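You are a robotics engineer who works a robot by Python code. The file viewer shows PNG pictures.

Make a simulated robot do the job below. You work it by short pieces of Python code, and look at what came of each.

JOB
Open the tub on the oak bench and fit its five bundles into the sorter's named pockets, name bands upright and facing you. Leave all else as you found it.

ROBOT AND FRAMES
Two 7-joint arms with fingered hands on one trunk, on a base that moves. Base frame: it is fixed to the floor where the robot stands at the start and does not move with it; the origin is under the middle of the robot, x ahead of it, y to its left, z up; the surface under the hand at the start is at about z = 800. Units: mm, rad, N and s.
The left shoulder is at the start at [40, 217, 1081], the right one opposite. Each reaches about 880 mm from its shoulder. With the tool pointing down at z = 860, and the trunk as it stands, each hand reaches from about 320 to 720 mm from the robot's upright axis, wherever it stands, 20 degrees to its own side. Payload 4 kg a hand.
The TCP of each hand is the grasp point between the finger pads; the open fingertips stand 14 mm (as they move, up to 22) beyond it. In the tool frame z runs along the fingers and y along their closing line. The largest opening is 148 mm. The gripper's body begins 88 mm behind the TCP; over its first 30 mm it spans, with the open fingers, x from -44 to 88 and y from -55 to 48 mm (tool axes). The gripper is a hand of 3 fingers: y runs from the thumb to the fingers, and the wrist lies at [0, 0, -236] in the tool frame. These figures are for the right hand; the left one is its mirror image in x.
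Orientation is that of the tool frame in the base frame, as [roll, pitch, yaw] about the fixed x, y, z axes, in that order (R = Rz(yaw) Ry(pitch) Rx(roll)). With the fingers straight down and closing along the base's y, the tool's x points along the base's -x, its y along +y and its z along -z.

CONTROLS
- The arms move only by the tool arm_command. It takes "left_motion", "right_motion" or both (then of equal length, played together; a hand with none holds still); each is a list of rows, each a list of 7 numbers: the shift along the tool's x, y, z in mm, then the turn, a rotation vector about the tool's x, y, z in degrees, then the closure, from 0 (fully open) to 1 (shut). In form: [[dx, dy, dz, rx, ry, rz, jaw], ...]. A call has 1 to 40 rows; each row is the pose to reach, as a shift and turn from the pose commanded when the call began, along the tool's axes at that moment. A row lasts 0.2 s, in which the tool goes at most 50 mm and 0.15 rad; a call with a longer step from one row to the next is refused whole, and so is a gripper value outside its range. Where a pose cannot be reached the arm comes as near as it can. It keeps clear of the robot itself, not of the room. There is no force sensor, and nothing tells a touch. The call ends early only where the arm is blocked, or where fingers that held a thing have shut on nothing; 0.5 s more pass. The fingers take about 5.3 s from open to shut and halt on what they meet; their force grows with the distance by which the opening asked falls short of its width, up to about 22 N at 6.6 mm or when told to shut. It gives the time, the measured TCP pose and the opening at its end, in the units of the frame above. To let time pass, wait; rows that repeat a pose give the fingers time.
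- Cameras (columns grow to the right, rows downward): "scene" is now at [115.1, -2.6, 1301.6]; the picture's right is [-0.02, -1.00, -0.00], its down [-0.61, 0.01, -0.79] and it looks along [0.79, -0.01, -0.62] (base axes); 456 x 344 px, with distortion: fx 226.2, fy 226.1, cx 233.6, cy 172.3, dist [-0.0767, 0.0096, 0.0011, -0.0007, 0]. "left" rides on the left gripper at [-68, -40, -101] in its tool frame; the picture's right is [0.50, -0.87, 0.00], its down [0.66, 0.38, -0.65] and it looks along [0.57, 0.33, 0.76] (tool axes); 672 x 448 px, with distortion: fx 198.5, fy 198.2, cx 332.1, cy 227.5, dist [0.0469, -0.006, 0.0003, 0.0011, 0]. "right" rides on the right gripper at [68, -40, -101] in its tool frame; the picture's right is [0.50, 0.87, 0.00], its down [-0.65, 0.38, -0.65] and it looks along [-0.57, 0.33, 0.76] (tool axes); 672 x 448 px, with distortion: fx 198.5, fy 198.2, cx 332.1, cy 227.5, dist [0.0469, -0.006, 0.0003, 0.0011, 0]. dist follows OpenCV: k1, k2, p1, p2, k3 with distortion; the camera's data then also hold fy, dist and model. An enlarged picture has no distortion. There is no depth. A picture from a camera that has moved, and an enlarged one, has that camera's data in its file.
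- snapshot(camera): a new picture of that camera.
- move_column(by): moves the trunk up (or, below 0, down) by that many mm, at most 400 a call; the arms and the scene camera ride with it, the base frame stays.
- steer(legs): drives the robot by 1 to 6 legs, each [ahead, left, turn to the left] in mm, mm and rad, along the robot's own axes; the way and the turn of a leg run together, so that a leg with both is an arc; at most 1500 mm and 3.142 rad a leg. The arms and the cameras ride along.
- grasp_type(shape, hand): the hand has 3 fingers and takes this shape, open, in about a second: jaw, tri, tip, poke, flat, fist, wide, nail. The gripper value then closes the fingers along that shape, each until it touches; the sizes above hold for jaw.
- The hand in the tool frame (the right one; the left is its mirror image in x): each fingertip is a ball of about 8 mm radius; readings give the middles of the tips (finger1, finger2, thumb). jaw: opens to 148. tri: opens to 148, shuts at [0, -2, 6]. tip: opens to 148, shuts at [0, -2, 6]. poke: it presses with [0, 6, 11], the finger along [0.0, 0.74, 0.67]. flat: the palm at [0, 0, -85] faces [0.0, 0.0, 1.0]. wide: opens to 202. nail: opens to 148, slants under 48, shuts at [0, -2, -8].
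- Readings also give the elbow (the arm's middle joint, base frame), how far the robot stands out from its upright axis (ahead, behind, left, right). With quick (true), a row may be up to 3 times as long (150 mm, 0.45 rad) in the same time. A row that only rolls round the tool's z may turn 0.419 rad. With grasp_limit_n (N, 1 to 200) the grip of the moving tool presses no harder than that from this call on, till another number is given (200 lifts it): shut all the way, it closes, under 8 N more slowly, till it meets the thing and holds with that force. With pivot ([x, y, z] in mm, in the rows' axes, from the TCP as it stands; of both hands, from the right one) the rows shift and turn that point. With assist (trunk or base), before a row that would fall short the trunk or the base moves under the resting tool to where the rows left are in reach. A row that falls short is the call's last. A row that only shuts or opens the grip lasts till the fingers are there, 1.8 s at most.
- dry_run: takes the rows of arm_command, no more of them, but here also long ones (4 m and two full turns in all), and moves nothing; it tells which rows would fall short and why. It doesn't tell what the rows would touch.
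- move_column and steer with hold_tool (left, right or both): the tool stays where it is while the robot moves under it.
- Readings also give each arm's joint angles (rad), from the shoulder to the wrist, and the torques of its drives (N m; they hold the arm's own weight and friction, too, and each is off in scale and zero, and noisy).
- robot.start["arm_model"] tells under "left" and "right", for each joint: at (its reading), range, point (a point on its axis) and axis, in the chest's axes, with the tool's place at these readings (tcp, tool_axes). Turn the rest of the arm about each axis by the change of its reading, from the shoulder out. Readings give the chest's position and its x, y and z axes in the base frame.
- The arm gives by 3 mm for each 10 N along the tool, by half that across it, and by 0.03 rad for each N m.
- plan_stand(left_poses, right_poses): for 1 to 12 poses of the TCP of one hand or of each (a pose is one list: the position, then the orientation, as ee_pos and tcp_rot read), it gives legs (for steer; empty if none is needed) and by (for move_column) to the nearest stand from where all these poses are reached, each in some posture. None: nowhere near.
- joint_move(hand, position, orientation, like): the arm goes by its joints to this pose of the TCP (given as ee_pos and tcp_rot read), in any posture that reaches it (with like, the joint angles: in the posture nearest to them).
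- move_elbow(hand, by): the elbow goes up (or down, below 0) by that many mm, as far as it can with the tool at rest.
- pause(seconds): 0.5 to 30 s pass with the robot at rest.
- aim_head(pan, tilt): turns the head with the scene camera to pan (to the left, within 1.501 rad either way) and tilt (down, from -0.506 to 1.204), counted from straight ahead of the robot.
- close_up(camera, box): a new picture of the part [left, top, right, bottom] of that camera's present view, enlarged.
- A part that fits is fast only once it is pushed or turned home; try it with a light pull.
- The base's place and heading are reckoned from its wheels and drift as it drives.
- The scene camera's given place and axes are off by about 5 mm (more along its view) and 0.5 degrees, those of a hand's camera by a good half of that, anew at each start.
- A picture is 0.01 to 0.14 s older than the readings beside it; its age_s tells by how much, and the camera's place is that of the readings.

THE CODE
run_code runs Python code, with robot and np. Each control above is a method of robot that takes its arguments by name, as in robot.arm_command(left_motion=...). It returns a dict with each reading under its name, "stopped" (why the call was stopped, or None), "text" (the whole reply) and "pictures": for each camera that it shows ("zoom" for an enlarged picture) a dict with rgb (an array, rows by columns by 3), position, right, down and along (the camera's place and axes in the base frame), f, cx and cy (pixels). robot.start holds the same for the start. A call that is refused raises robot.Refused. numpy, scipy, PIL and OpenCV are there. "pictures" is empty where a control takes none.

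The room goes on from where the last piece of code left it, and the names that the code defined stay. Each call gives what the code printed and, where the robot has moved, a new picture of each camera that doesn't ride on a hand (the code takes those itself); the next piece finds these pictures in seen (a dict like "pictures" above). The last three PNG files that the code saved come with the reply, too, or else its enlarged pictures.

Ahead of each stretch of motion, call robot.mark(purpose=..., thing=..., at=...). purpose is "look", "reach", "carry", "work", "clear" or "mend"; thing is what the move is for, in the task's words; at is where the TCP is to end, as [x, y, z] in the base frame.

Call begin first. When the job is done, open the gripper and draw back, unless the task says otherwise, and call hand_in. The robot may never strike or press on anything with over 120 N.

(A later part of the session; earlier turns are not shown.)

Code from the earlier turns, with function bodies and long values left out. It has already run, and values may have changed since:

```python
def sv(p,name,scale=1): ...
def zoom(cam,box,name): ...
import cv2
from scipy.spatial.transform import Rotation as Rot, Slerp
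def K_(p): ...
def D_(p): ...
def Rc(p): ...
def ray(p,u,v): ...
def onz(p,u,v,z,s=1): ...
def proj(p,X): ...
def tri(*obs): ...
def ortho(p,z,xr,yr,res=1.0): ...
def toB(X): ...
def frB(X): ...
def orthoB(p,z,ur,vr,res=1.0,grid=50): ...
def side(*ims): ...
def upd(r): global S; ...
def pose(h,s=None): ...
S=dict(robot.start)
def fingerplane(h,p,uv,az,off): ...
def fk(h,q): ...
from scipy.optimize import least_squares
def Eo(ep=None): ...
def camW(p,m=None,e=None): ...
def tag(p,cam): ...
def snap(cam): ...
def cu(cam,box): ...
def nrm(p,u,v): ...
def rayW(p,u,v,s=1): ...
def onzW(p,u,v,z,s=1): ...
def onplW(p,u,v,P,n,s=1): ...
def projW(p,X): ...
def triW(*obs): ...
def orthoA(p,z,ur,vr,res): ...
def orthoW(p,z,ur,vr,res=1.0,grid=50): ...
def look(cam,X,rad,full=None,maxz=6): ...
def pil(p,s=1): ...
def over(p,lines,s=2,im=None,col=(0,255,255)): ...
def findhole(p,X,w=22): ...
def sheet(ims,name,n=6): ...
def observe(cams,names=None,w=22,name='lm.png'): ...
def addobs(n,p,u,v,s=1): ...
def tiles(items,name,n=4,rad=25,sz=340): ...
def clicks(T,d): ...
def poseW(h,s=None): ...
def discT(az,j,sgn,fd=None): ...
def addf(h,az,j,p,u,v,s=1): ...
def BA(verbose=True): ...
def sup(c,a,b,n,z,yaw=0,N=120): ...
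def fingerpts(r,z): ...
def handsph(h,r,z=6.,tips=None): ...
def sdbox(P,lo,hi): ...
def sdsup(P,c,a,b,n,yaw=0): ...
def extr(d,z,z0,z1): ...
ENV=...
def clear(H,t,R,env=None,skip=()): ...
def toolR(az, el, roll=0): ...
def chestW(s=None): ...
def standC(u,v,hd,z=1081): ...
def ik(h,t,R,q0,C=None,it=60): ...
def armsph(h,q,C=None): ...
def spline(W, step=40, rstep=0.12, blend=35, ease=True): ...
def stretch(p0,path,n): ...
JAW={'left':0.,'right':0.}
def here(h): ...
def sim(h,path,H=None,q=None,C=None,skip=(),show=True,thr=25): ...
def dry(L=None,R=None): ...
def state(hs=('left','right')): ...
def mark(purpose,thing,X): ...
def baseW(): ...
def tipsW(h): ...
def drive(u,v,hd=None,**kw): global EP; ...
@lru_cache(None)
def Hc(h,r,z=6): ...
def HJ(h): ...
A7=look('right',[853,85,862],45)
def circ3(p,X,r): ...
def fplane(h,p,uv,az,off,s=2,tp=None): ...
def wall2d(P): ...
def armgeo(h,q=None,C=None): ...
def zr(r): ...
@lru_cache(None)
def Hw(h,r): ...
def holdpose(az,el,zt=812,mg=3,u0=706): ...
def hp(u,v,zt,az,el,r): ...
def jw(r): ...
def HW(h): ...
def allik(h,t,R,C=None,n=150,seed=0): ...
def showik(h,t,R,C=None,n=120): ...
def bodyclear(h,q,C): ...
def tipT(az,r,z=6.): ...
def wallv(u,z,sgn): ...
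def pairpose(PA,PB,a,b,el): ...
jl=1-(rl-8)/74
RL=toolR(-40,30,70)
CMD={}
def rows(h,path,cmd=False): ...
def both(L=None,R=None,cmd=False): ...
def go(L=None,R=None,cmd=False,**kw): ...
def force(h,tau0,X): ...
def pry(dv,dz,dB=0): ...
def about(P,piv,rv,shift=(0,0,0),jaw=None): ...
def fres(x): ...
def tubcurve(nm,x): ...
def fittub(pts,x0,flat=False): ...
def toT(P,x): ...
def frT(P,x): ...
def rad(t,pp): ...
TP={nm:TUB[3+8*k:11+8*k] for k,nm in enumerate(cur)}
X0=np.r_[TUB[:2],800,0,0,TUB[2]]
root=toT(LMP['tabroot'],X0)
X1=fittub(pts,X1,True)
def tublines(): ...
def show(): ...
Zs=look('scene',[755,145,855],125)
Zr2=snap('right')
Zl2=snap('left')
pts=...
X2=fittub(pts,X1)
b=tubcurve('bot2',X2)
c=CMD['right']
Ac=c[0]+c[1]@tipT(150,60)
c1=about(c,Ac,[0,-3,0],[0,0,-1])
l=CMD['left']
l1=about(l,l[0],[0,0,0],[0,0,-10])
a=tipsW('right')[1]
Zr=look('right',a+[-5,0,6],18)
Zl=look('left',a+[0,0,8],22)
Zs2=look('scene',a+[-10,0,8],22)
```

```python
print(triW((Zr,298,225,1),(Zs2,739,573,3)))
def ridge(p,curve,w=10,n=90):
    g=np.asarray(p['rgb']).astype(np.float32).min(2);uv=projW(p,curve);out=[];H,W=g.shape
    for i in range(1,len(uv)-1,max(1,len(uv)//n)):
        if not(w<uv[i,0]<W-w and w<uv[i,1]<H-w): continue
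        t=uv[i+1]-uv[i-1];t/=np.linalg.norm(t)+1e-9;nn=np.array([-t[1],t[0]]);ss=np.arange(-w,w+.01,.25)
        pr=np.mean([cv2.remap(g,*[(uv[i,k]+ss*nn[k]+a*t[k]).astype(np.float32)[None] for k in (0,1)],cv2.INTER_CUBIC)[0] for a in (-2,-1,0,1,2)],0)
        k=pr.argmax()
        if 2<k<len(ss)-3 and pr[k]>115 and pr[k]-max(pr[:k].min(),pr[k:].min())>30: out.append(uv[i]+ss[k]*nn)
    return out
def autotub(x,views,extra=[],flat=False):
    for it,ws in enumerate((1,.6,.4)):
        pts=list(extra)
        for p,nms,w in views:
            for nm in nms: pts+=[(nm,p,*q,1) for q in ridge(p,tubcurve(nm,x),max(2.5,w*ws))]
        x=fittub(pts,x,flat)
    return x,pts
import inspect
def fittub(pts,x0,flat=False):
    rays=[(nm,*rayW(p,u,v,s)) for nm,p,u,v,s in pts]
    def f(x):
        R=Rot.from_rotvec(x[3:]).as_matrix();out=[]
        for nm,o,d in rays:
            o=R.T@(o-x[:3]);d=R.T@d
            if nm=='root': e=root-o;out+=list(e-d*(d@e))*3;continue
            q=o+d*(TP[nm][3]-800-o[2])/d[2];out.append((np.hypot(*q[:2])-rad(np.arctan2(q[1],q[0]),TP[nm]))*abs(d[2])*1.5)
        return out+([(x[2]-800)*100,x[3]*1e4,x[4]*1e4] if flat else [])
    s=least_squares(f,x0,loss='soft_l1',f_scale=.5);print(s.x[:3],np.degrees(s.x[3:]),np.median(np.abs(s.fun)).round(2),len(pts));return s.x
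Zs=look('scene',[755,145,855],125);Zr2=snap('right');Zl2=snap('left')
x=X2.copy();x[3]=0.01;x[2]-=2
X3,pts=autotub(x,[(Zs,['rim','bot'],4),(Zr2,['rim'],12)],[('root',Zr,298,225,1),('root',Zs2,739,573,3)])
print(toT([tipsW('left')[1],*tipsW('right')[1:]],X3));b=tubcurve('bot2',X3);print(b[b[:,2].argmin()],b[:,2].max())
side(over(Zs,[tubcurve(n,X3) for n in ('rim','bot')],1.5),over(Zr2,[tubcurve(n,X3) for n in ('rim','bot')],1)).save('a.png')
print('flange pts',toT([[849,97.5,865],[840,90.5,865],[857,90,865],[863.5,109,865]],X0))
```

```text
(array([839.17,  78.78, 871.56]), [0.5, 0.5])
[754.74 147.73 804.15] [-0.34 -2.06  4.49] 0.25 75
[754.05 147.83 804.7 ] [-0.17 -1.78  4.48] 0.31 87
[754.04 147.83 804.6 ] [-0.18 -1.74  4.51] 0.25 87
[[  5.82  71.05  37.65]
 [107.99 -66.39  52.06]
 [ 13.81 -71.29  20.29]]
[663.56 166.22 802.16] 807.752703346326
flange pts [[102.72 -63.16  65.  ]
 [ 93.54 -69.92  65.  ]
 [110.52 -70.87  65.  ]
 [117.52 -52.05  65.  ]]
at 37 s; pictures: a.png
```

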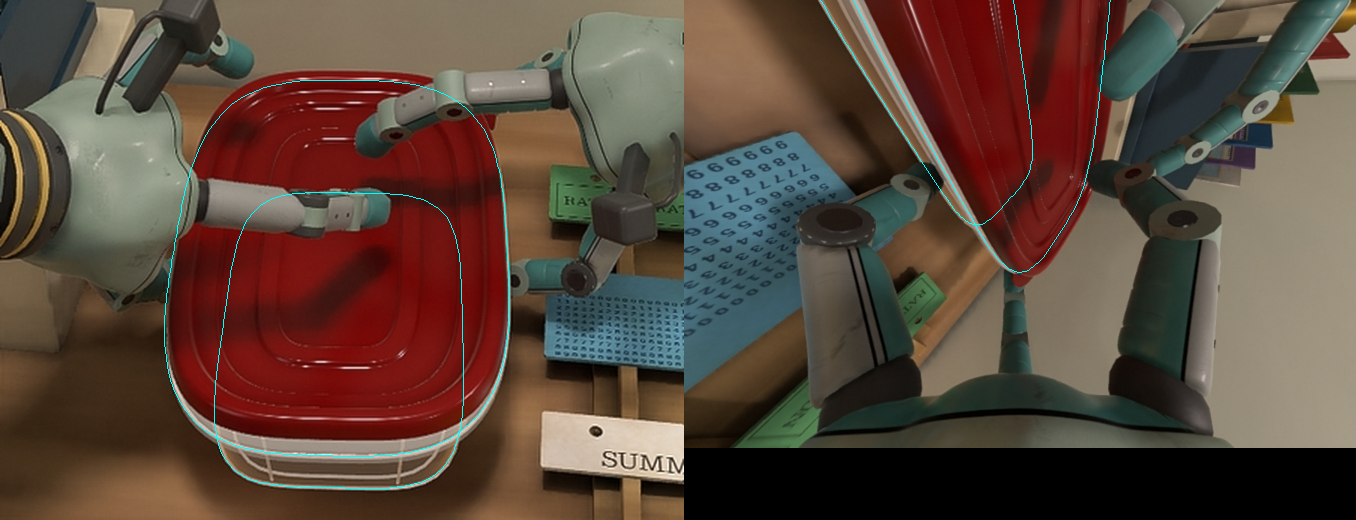

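```python
c=CMD['right'];Bc=c[0]+c[1]@tipT(-90,57)
c1=about(c,Bc,[1,0,-.4],[-1,6.5,1.5]);c2=about(c1,Bc,[0,-3,-1.2],[0,0,0]);l=CMD['left'];l1=about(l,l[0],[0,0,0],[-1,-7,-2]);l2=about(l1,l[0],[0,0,0],[0,0,-5])
mark('work','tub lid tab',c2[0])
go(stretch(l,[l1],3)+stretch(l1,[l2],2),stretch(c,[c1],3)+stretch(c1,[c2],2),cmd=True);show()
```

```text
left miss [ 3.52 20.84  5.04] [3.97 0.04 1.3 ]
right miss [  3.79 -18.57  -0.42] [-3.59  1.29  0.96]
left W [761.21 183.76 886.  ] z [ 0.67 -0.51 -0.54] gap 107.1 [[-52.5, 30.6, 6.8], [48.8, 40.0, 5.1], [-0.3, -62.1, 5.6]] q [1.251, 0.26, -1.485, 1.302, -2.079, 0.569, -1.36] tau [11.87, -21.69, 5.66, 12.68, 3.51, -1.56, 1.11]
right W [804.68  98.37 871.2 ] z [ 0.16  0.8  -0.58] gap 98.0 [[50.1, 28.5, 6.4], [-51.5, 29.2, 5.7], [0.0, -58.9, 6.4]] q [0.867, 0.62, -0.627, 1.206, -1.923, 1.271, 2.41] tau [22.25, -16.05, 3.49, 12.53, 5.29, 0.6, 0.29]
[754.48 219.87 834.44] [[782.4  137.23 908.03]
 [863.64  91.38 867.78]
 [771.34  80.22 825.71]] [  7.5  -29.96 -12.22]
FB,FA [ -7.72  27.51 -13.05  12.73]
at 39 s; pictures: scene, a.png
```

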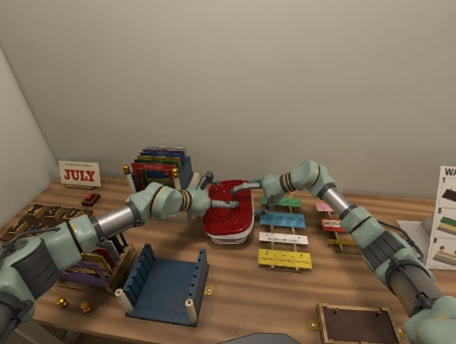

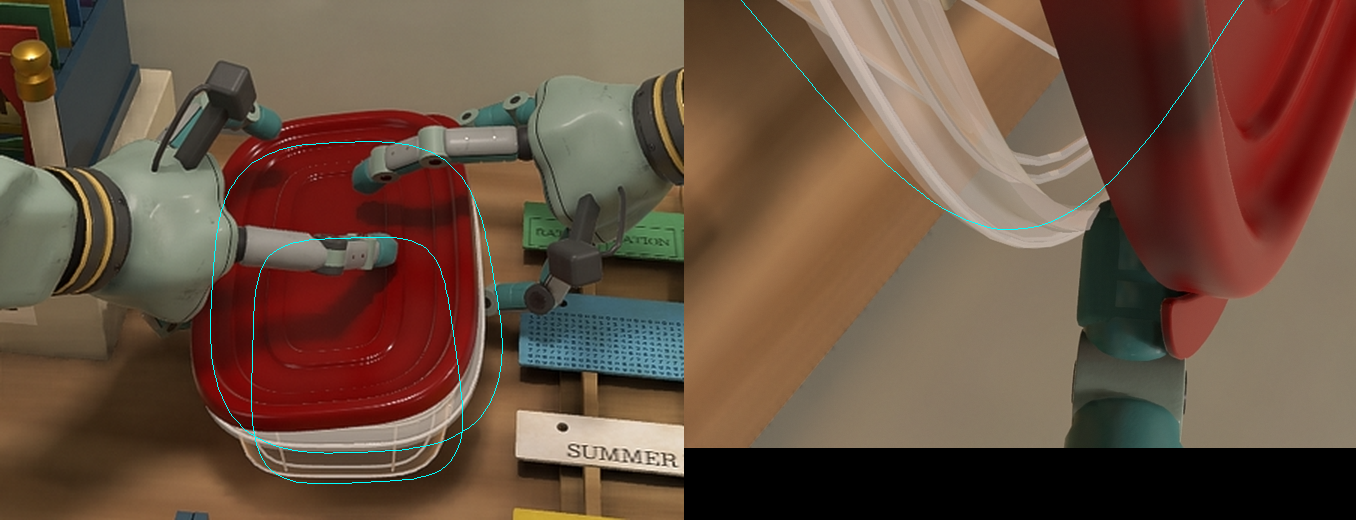

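```python
tm,Rm=poseW('right');tl,Rl=poseW('left')
r1=(tm+[0,-1,0],Rm,CMD['right'][2]);l1=(tl+[-1,8,0],Rl,jl)
pL=stretch(CMD['left'],[l1],7);pR=stretch(CMD['right'],[r1],7)
p2=spline([l1,(tl+[-25,24,2],RL,jl,.5),(tl+[-70,40,10],RL,jl,.8),(tl+[-140,100,95],RL,jl)],blend=15)
TC=X3[:2].copy();TY=X3[5];sim('left',p2,HJ('left'),thr=40)
mark('clear','tub',p2[-1][0])
go(pL+p2,pR+[r1]*len(p2),cmd=True)
Zs=look('scene',[755,150,860],140);over(Zs,[tubcurve(n,np.r_[X3[:2],800,0,0,X3[5]]) for n in ('rim','bot')],3).save('a.png');side(pil(snap('right')),pil(snap('left'))).save('b.png');print(tipsW('right'))
```

```text
left 7 rows; err 0.1 q [ 1.31  0.76 -1.41  1.92 -2.05  0.67 -1.25] margin [1.66 0.66 1.08 0.6  0.72 2.2  1.58] maxdq 0.15 {'table': (24.1, 'f12', 0), 'box': (25.4, 'f01', 2), 'tubwall': (6.0, 'f12', 0), 'flange': (15.2, 'f12', 0), 'lid': (16.9, 'f22', 0), 'theater': (37.6, 'f11', 4)}
left miss [-1.43 -1.17  3.1 ] [-0.2  -0.06  0.14]
right miss [ 1.24 -0.03  2.9 ] [0.08 0.15 0.06]
left W [619.79 282.59 984.1 ] z [ 0.67 -0.56 -0.5 ] gap 106.3 [[-52.5, 30.6, 6.8], [54.1, 30.7, 4.9], [-0.3, -62.1, 5.6]] q [1.299, 0.771, -1.382, 1.948, -2.091, 0.689, -1.22] tau [16.1, 0.75, 8.19, 1.64, -0.07, -0.61, 0.05]
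right W [805.92  97.34 874.1 ] z [ 0.16  0.8  -0.58] gap 99.5 [[50.1, 28.5, 6.4], [-51.5, 29.2, 5.7], [0.3, -58.1, 6.3]] q [0.869, 0.625, -0.628, 1.203, -1.911, 1.274, 2.405] tau [18.97, 5.79, 5.27, 2.8, 0.55, 0.13, -0.01]
[[783.69 136.12 911.04]
 [864.88  90.41 870.51]
 [772.69  79.59 829.42]]
at 43 s; pictures: scene, a.png, b.png
```

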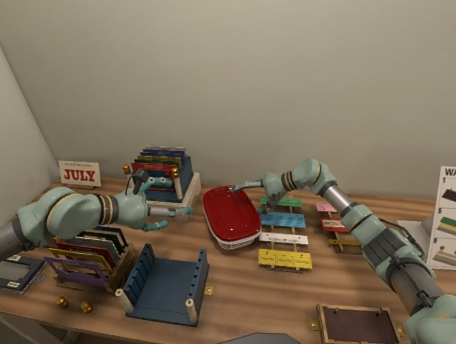

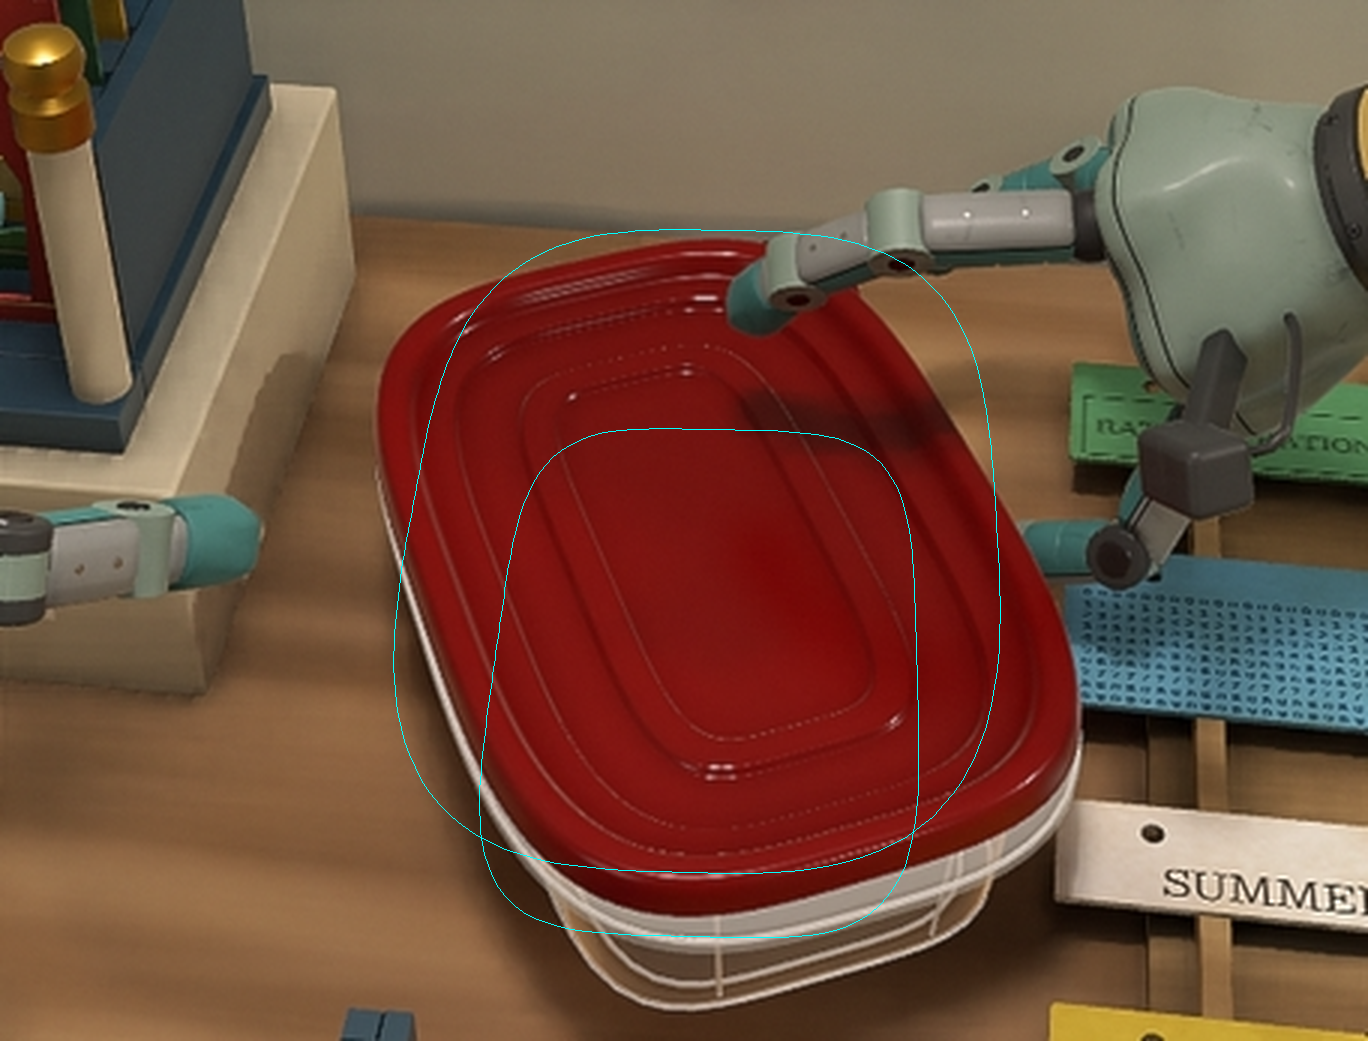

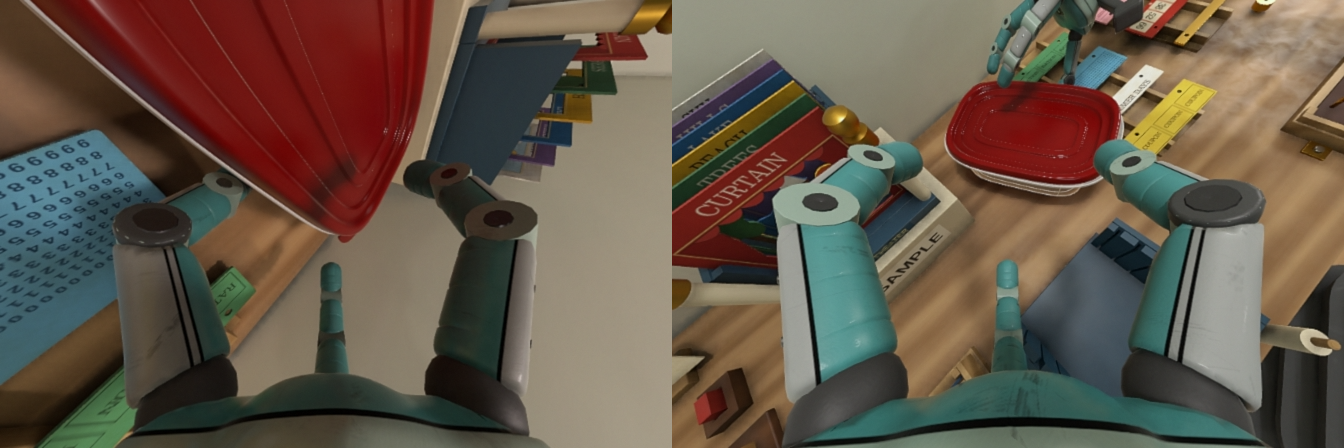

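```python
pts=[('bot',Zs,x,y,3) for x,y in [(580,960),(640,1000),(700,1008),(820,976),(940,940),(980,905)]]+[('rim',Zs,x,y,3) for x,y in [(420,640),(490,805),(580,900),(700,938),(850,912),(1000,856),(1070,790)]]
x=fittub(pts,np.r_[740,150,800,0,0,.4],True)
Zl=look('left',[740,150,850],130);Zr2=snap('right');Zs=look('scene',[740,150,855],125)
X4,pts=autotub(x,[(Zs,['rim','bot'],4),(Zr2,['rim'],8),(Zl,['rim','bot'],6)]);X4,pts=autotub(X4,[(Zs,['rim','bot'],4),(Zr2,['rim'],8),(Zl,['rim','bot'],6)],flat=True)
rt_=frT(root,X4);Zr=look('right',rt_,30);Zl3=look('left',frT([-60,80,62],X4),35)
L=[tubcurve(n,X4) for n in ('rim','lid')]
side(over(Zr,L+[rt_[None]],1),over(Zl3,L,1)).save('a.png');over(Zl,[tubcurve('bot',X4)],2).save('b.png')
L0=[tubcurve(n,X0) for n in ('rim','lid')];side(over(A7,L0+[frT(root,X0)[None]],1),pil(Zr)).save('c.png')
```

```text
[737.07 145.37 800.  ] [ 0.    0.   25.42] 0.47 13
[736.01 145.64 801.49] [ 0.1  -0.14 25.35] 0.3 159
[735.93 145.83 801.8 ] [ 0.12 -0.27 25.38] 0.18 138
[735.86 145.84 801.83] [ 0.12 -0.24 25.34] 0.21 132
[736.98 145.26 800.  ] [ 0.    0.   25.09] 0.48 160
[736.94 145.3  800.  ] [ 0.    0.   25.06] 0.37 146
[737.03 145.26 800.  ] [ 0.    0.   25.14] 0.27 123
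at 43 s; pictures: a.png, b.png, c.png
```

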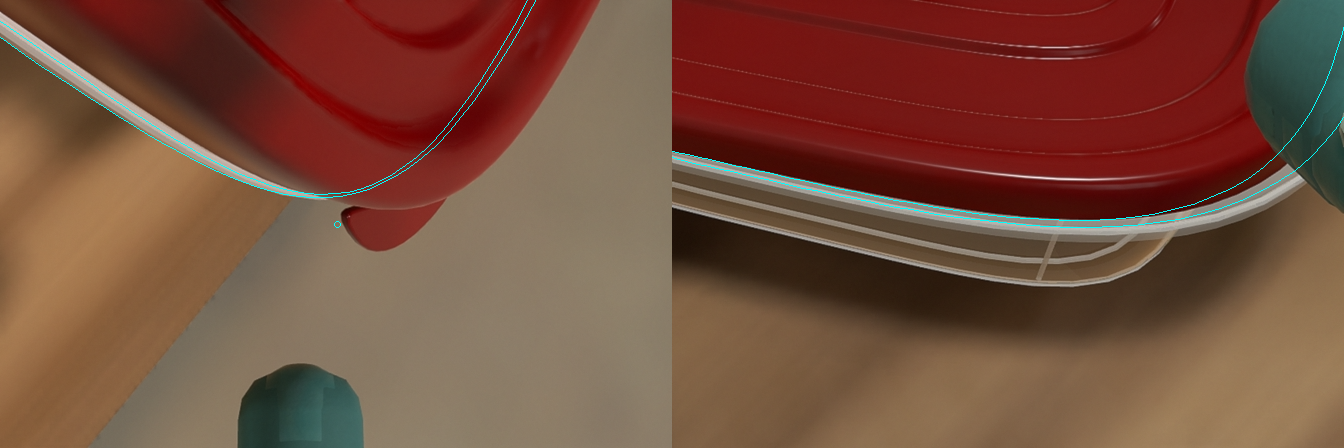

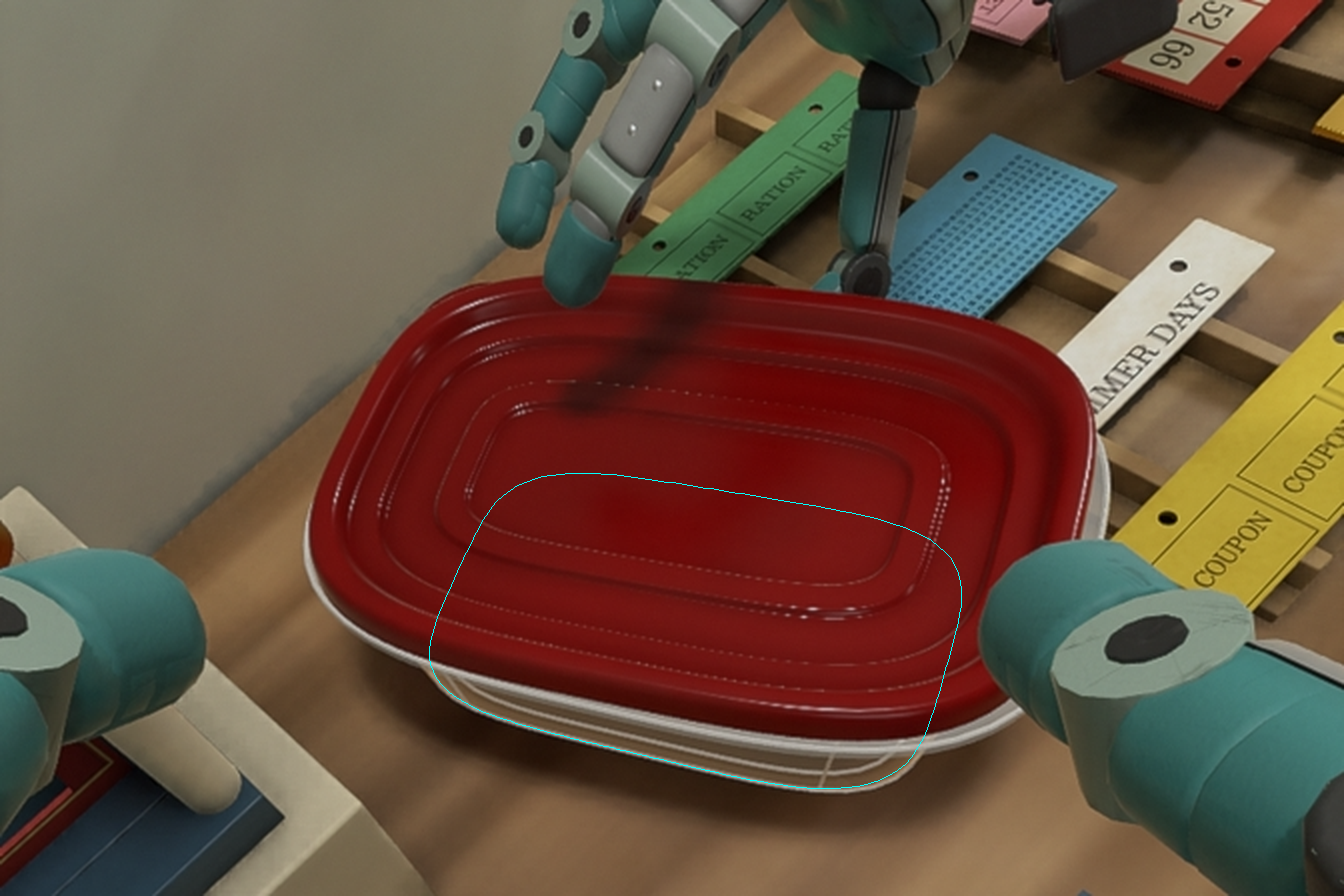

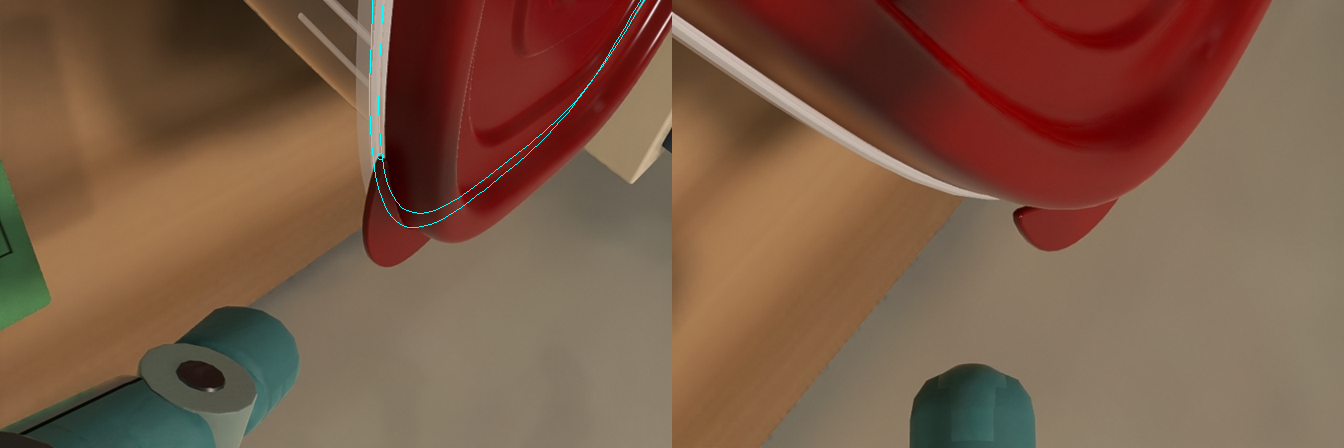

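```python
TC=X4[:2].copy();TY=X4[5];yw=np.degrees(TY)
Rg=toolR(yw,90,180);tg=frT([-116-8+101,0,71+8],X4)
t,R=poseW('right');j=JAW['right']
Rm=Slerp([0,1],Rot.from_matrix([R,Rg]))([.15]).as_matrix()[0]
p=spline([here('right'),(t+[8,-30,14],R,j,.6),(t+[0,-30,85],Rm,j),(tg+[0,0,45],Rg,j)],blend=15)
q=sim('right',p,HJ('right'),thr=30);dry(R=p)
Rp=toolR(90,90,180);tpl=np.array([485,21,818.])
p2=spline([p[-1],(tg,Rg,j),(tg+[-20,-20,70],Rg,j),(tpl+[0,0,130],Rp,j),(tpl,Rp,j)]);sim('right',p2,None,q=q,thr=50);dry(R=p+p2)
```

```text
right 12 rows; err 0.2 q [ 1.35  0.34 -1.13  1.23 -2.76  2.33  2.99] margin [1.62 0.75 1.44 1.1  0.1  0.53 0.01] maxdq 0.17 {'table': (27.2, 'f22', 0), 'strips': (10.9, 'f22', 0), 'tubwall': (14.5, 'f22', 0), 'flange': (14.7, 'f22', 0), 'lid': (20.4, 'f22', 2)}
dry: every row is in reach
right fingertips at the last pose, as now bent (base frame): [[740.0, -72.0, 917.0], [749.0, -172.0, 917.0], [658.0, -129.0, 917.0]]
right 17 rows; err 0.2 q [ 1.05  0.74 -1.34  2.32 -2.69  2.15  2.68] margin [1.61 0.74 1.23 0.13 0.04 0.41 0.01] maxdq 0.12 {}
dry: every row is in reach
right fingertips at the last pose, as now bent (base frame): [[422.0, -107.0, 810.0], [517.0, -141.0, 810.0], [439.0, -205.0, 810.0]]
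at 43 s; pictures: scene
```

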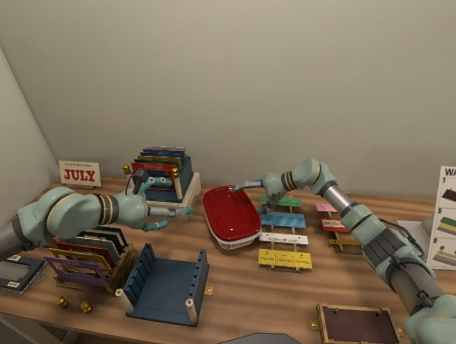

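```python
p=[(t,R,j if i<5 else 0.) for i,(t,R,_) in enumerate(p)]
sim('right',p,HJ('right'),thr=30)
mark('reach','tub lid',tg)
go(R=p)
r=upd(robot.grasp_type(shape='wide',hand='right'));JAW['right']=0.;state(['right']);print(S['right_elbow'])
Zr=snap('right');over(Zr,[tubcurve('lid',X4)],2).save('a.png');Zs=look('scene',tg+[0,0,50],160);over(Zs,[circ3(Zs,x,8) for x in tipsW('right')],3).save('b.png');print(toT(tipsW('right'),X4))
```

```text
right 12 rows; err 0.2 q [ 1.35  0.34 -1.13  1.23 -2.76  2.33  2.99] margin [1.62 0.75 1.44 1.1  0.1  0.53 0.01] maxdq 0.17 {'table': (27.2, 'f22', 0), 'strips': (10.9, 'f22', 0), 'tubwall': (14.5, 'f22', 0), 'flange': (14.7, 'f22', 0), 'lid': (20.4, 'f22', 2)}
right miss [-0.59 -0.62  0.3 ] [-0.17 -0.04  0.01]
right W [715.62 134.86 924.3 ] z [ 0. -0. -1.] gap 147.7 [[70.8, 41.4, 5.7], [-71.0, 40.7, 6.3], [-0.3, -82.8, 6.0]] q [1.365, 0.36, -1.15, 1.255, -2.723, 2.311, 3.025] tau [21.95, 1.01, 5.64, 1.17, 0.05, 0.16, -0.02]
right W [715.44 134.79 923.9 ] z [ 0. -0. -1.] gap 200.1 [[94.6, 55.3, -11.9], [-95.3, 53.8, -11.9], [-0.6, -108.3, -12.4]] q [1.363, 0.36, -1.15, 1.257, -2.723, 2.311, 3.026] tau [22.14, 0.06, 6.1, 0.9, 0.0, 0.23, -0.04]
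[505.1, -301.2, 1101.4]
[[  31.29   94.35  135.48]
 [  29.83  -95.55  136.05]
 [-132.29   -0.88  136.37]]
at 48 s; pictures: scene, a.png, b.png
```

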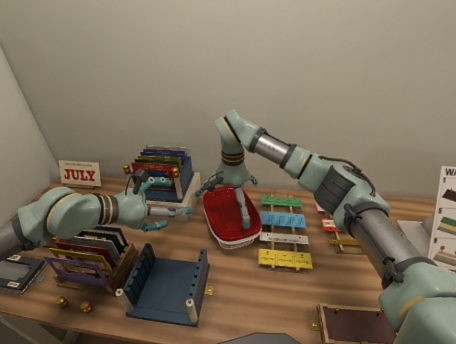

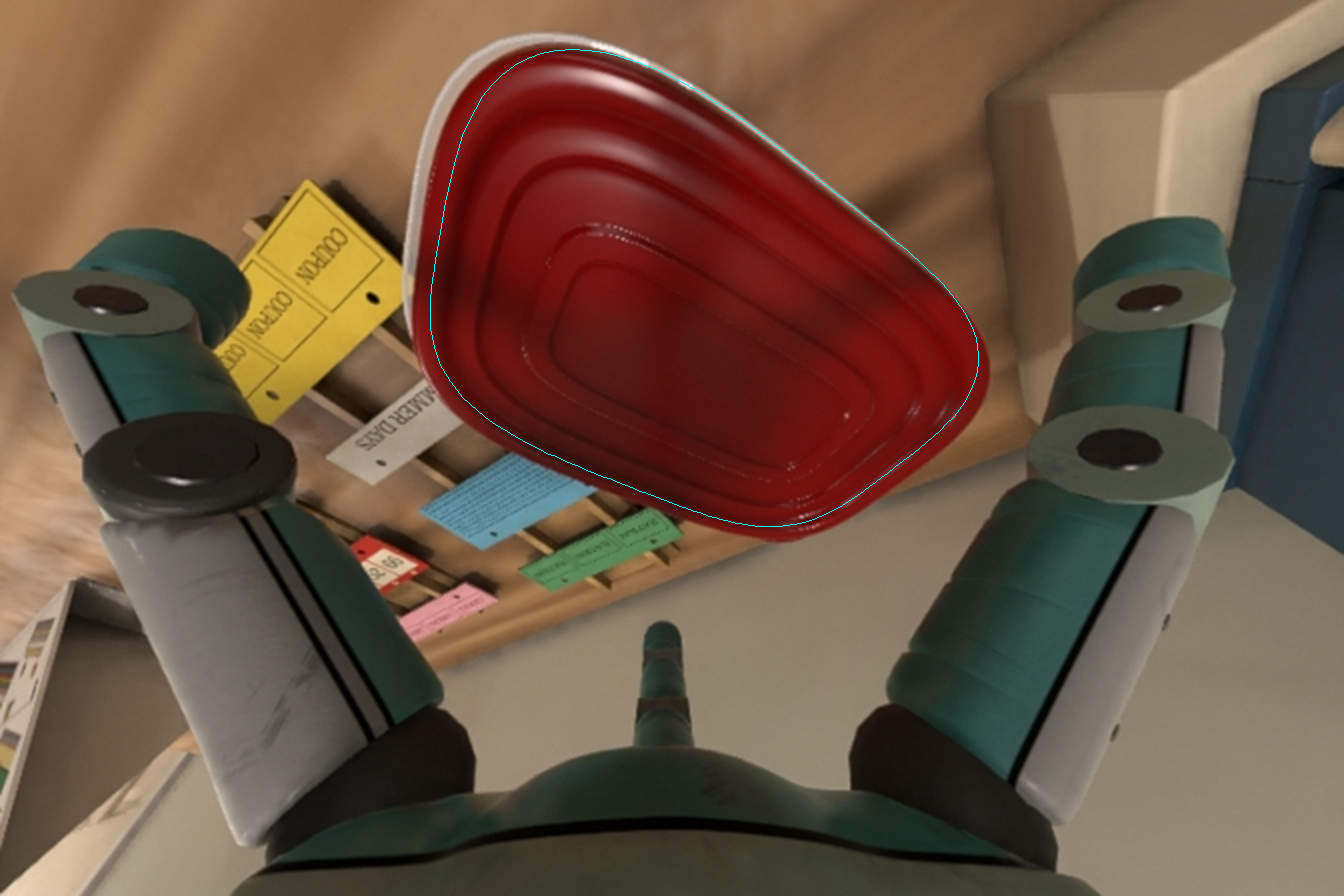

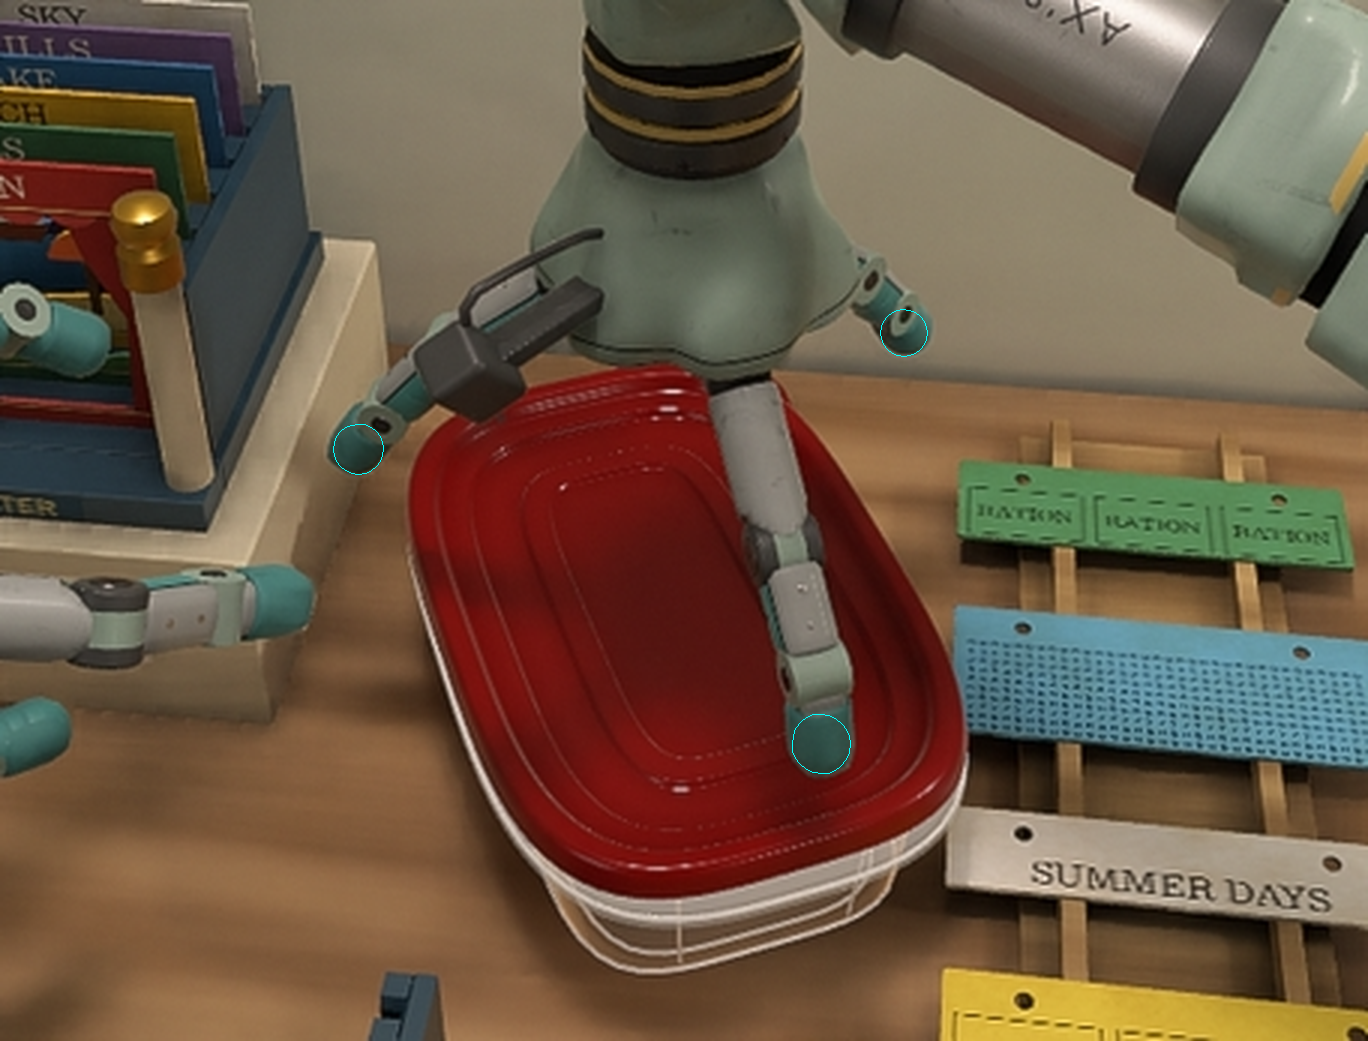

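```python
tg=frT([-26,0.5,65],X4)
mark('reach','tub lid',tg)
p=[(t,R,jw(105.5)) for t,R,_ in spline([here('right'),(tg,Rg,0)],step=20)]
go(R=p);print(toT(tipsW('right'),X4))
def tipviews(h,cams,rad=25):
    ims=[]
    for cam,k in cams:
        x=tipsW(h)[k];Z=look(cam,x,rad)
        if Z is not None: ims.append(over(Z,[circ3(Z,x,8)],1 if cam!='scene' else 1.3))
    return ims
sheet(tipviews('right',[('right',2),('right',0),('left',2),('scene',0)]),'a.png',2)
```

```text
right miss [ 0.5   0.26 -2.6 ] [ 0.01 -0.16 -0.05]
right W [713.79 134.92 862.4 ] z [ 0.  0. -1.] gap 194.7 [[92.1, 53.1, -9.6], [-92.3, 53.5, -9.0], [-0.3, -104.5, -10.6]] q [1.23, 0.342, -1.096, 1.248, -2.8, 2.236, 3.04] tau [21.74, 0.03, 5.89, 2.02, -0.06, 0.12, 0.09]
[[  27.71   92.59   72.05]
 [  27.97  -91.81   71.63]
 [-129.96    0.32   72.73]]
at 49 s; pictures: scene, a.png
```

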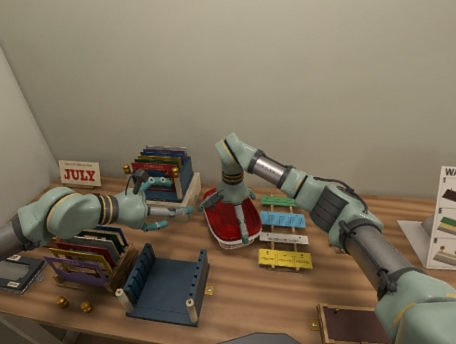

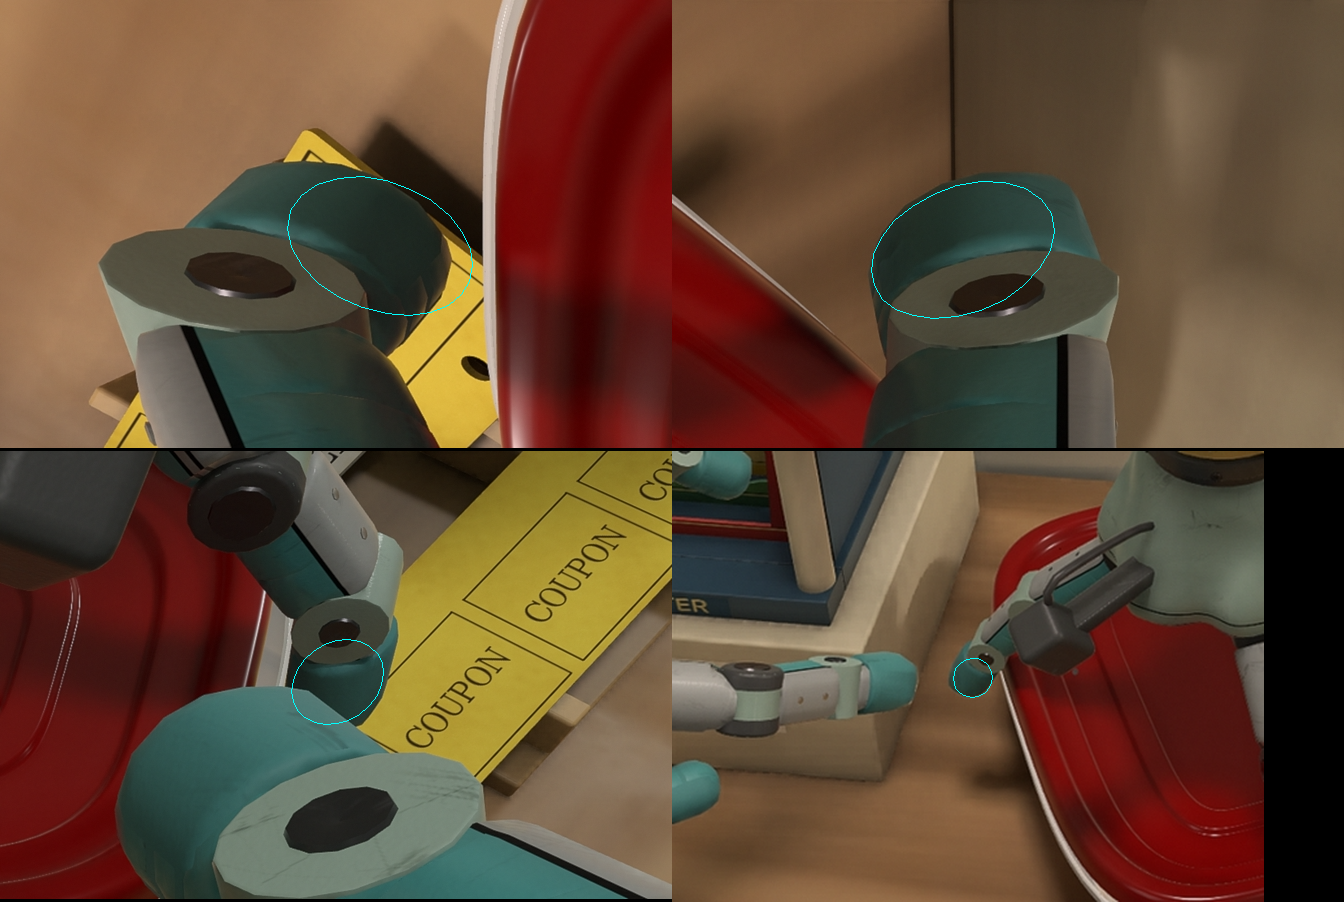

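```python
c=CMD['right'];jg=jw(95)
go(R=[(c[0],c[1],jg)],cmd=True,grasp_limit_n=8);print(toT(tipsW('right'),X4))
mark('carry','tub lid',c[0]+[0,0,20])
go(R=[(c[0]+[0,0,z],c[1],jg) for z in (4,10,20)],cmd=True);print(toT(tipsW('right'),X4))
Zs=look('scene',[735,145,860],150);Zl=look('left',[735,145,860],140);side(over(Zs,[tubcurve(n,X4) for n in ('rim','bot')],1.5),over(Zl,[tubcurve(n,X4) for n in ('rim','bot')],1)).save('a.png')
```

```text
right miss [-0.05  0.59 -1.3 ] [-0.19  0.14  0.01]
right W [713.24 135.25 863.7 ] z [-0. -0. -1.] gap 182.4 [[84.8, 48.3, -5.3], [-85.1, 49.2, -4.7], [-0.3, -96.4, -3.9]] q [1.234, 0.342, -1.096, 1.244, -2.798, 2.239, 3.037] tau [21.05, 0.67, 4.94, 1.23, -0.18, 0.0, -0.06]
[[  22.51   85.87   68.66]
 [  23.44  -84.03   68.39]
 [-122.18    0.74   67.95]]
right miss [ 1.78  0.84 -2.5 ] [-0.17  0.09 -0.05]
right W [715.06 135.5  882.5 ] z [-0. -0. -1.] gap 180.9 [[84.6, 49.6, -5.7], [-85.1, 49.2, -4.7], [0.2, -96.5, -4.4]] q [1.271, 0.347, -1.107, 1.258, -2.786, 2.272, 3.032] tau [22.66, 0.75, 5.4, 1.46, 0.12, 0.31, -0.03]
[[  25.65   85.08   87.9 ]
 [  25.11  -84.62   87.24]
 [-120.52    0.79   87.15]]
at 52 s; pictures: scene, a.png
```

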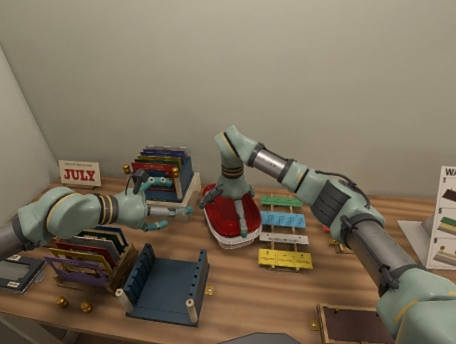

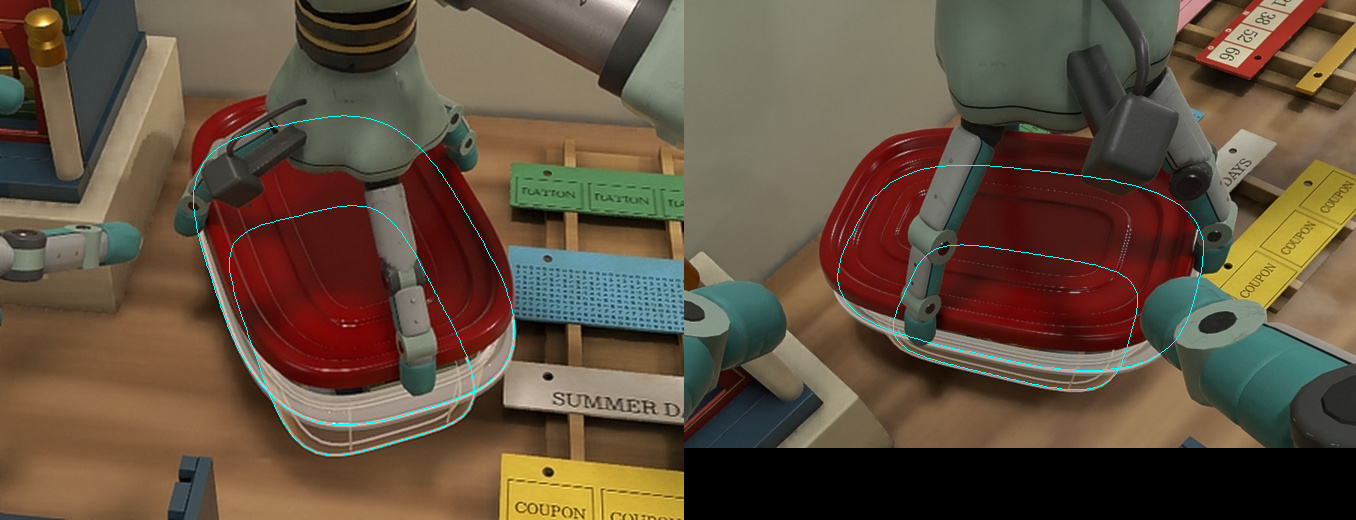

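```python
def otherhand(h):
    t,R=poseW(h);sp,_=handsph(h,0,tips=S[h+'_fingertips']);P=np.vstack([np.c_[sp[:,:3]@R.T+t,sp[:,3]],armsph(h,S[h+'_joint angles'])[0]])
    return lambda X:(np.linalg.norm(X[:,None]-P[None,:,:3],axis=2)-P[None,:,3]).min(1)
ENV.pop('lid');ENV['other']=otherhand('left')
H=handsph('right',0,tips=S['right_fingertips']);lp=sup([0,0],117,80,3.4,0,N=40)
H=(np.vstack([H[0],np.c_[lp[:,1],lp[:,0]+27,np.full(41,-4),np.full(41,4)],[[-71,137,-3,4]]]),np.r_[H[1],['LID']*42])
t,R=poseW('right');tpl=np.array([482,16,806.]);Rp=toolR(90,90,180)
p=spline([here('right'),(t+[-15,-20,30],toolR(yw+5,90,180),jg),(tpl+[15,-5,105],Rp,jg),(tpl+[0,0,60],Rp,jg,.7),(tpl+[0,0,14],Rp,jg,.6)],blend=20,step=35)
sim('right',p,H,thr=40);dry(R=p)
```

```text
right 15 rows; err 0.3 q [ 1.13  0.77 -1.44  2.34 -2.6   2.03  2.78] margin [ 1.63  0.75  1.12  0.13  0.08  0.57 -0.03] maxdq 0.13 {'tubwall': (32.9, 'f02', 0), 'flange': (31.4, 'f22', 0), 'theater': (23.0, 'LID', 12), 'frame': (9.5, 'f22', 13), 'strips': (12.3, 'LID', 14), 'table': (16.4, 'f22', 14)}
dry: every row is in reach
right fingertips at the last pose, as now bent (base frame): [[392.0, -78.0, 825.0], [551.0, -137.0, 825.0], [421.0, -244.0, 824.0]]
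at 52 s; pictures: scene
```

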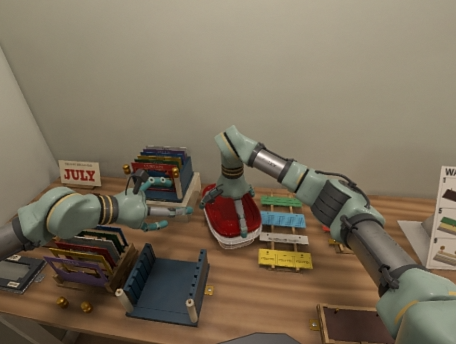

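```python
tpl=np.array([480,17.5,805.])
p=spline([here('right'),(t+[-15,-20,30],toolR(yw+5,90,180),jg),(tpl+[15,-5,105],Rp,jg),(tpl+[0,0,60],Rp,jg,.7),(tpl+[0,0,12],Rp,jg,.6)],blend=20,step=35)
mark('carry','tub lid',tpl)
go(R=p);print(tipsW('right'))
Zs=look('scene',[480,43,810],180);pil(Zs,2).save('a.png')
ZT=look('scene',[737,145,840],125);pil(ZT,3).save('b.png');ZTl=look('left',[737,145,840],125);pil(ZTl,2).save('c.png')
```

```text
right miss [-1.03  0.11  0.1 ] [ 0.26 -0.11 -0.04]
right W [478.97  17.61 817.1 ] z [ 0.  0. -1.] gap 182.4 [[84.2, 48.0, -4.8], [-85.1, 49.2, -4.7], [0.1, -97.6, -3.9]] q [1.002, 0.742, -1.288, 2.356, -2.737, 2.208, 2.66] tau [13.64, 3.33, 5.11, 1.29, 0.01, 0.16, 0.03]
[[394.8   65.66 821.95]
 [564.1   66.73 822.2 ]
 [478.79 -80.   820.55]]
at 55 s; pictures: scene, a.png, b.png, c.png
```

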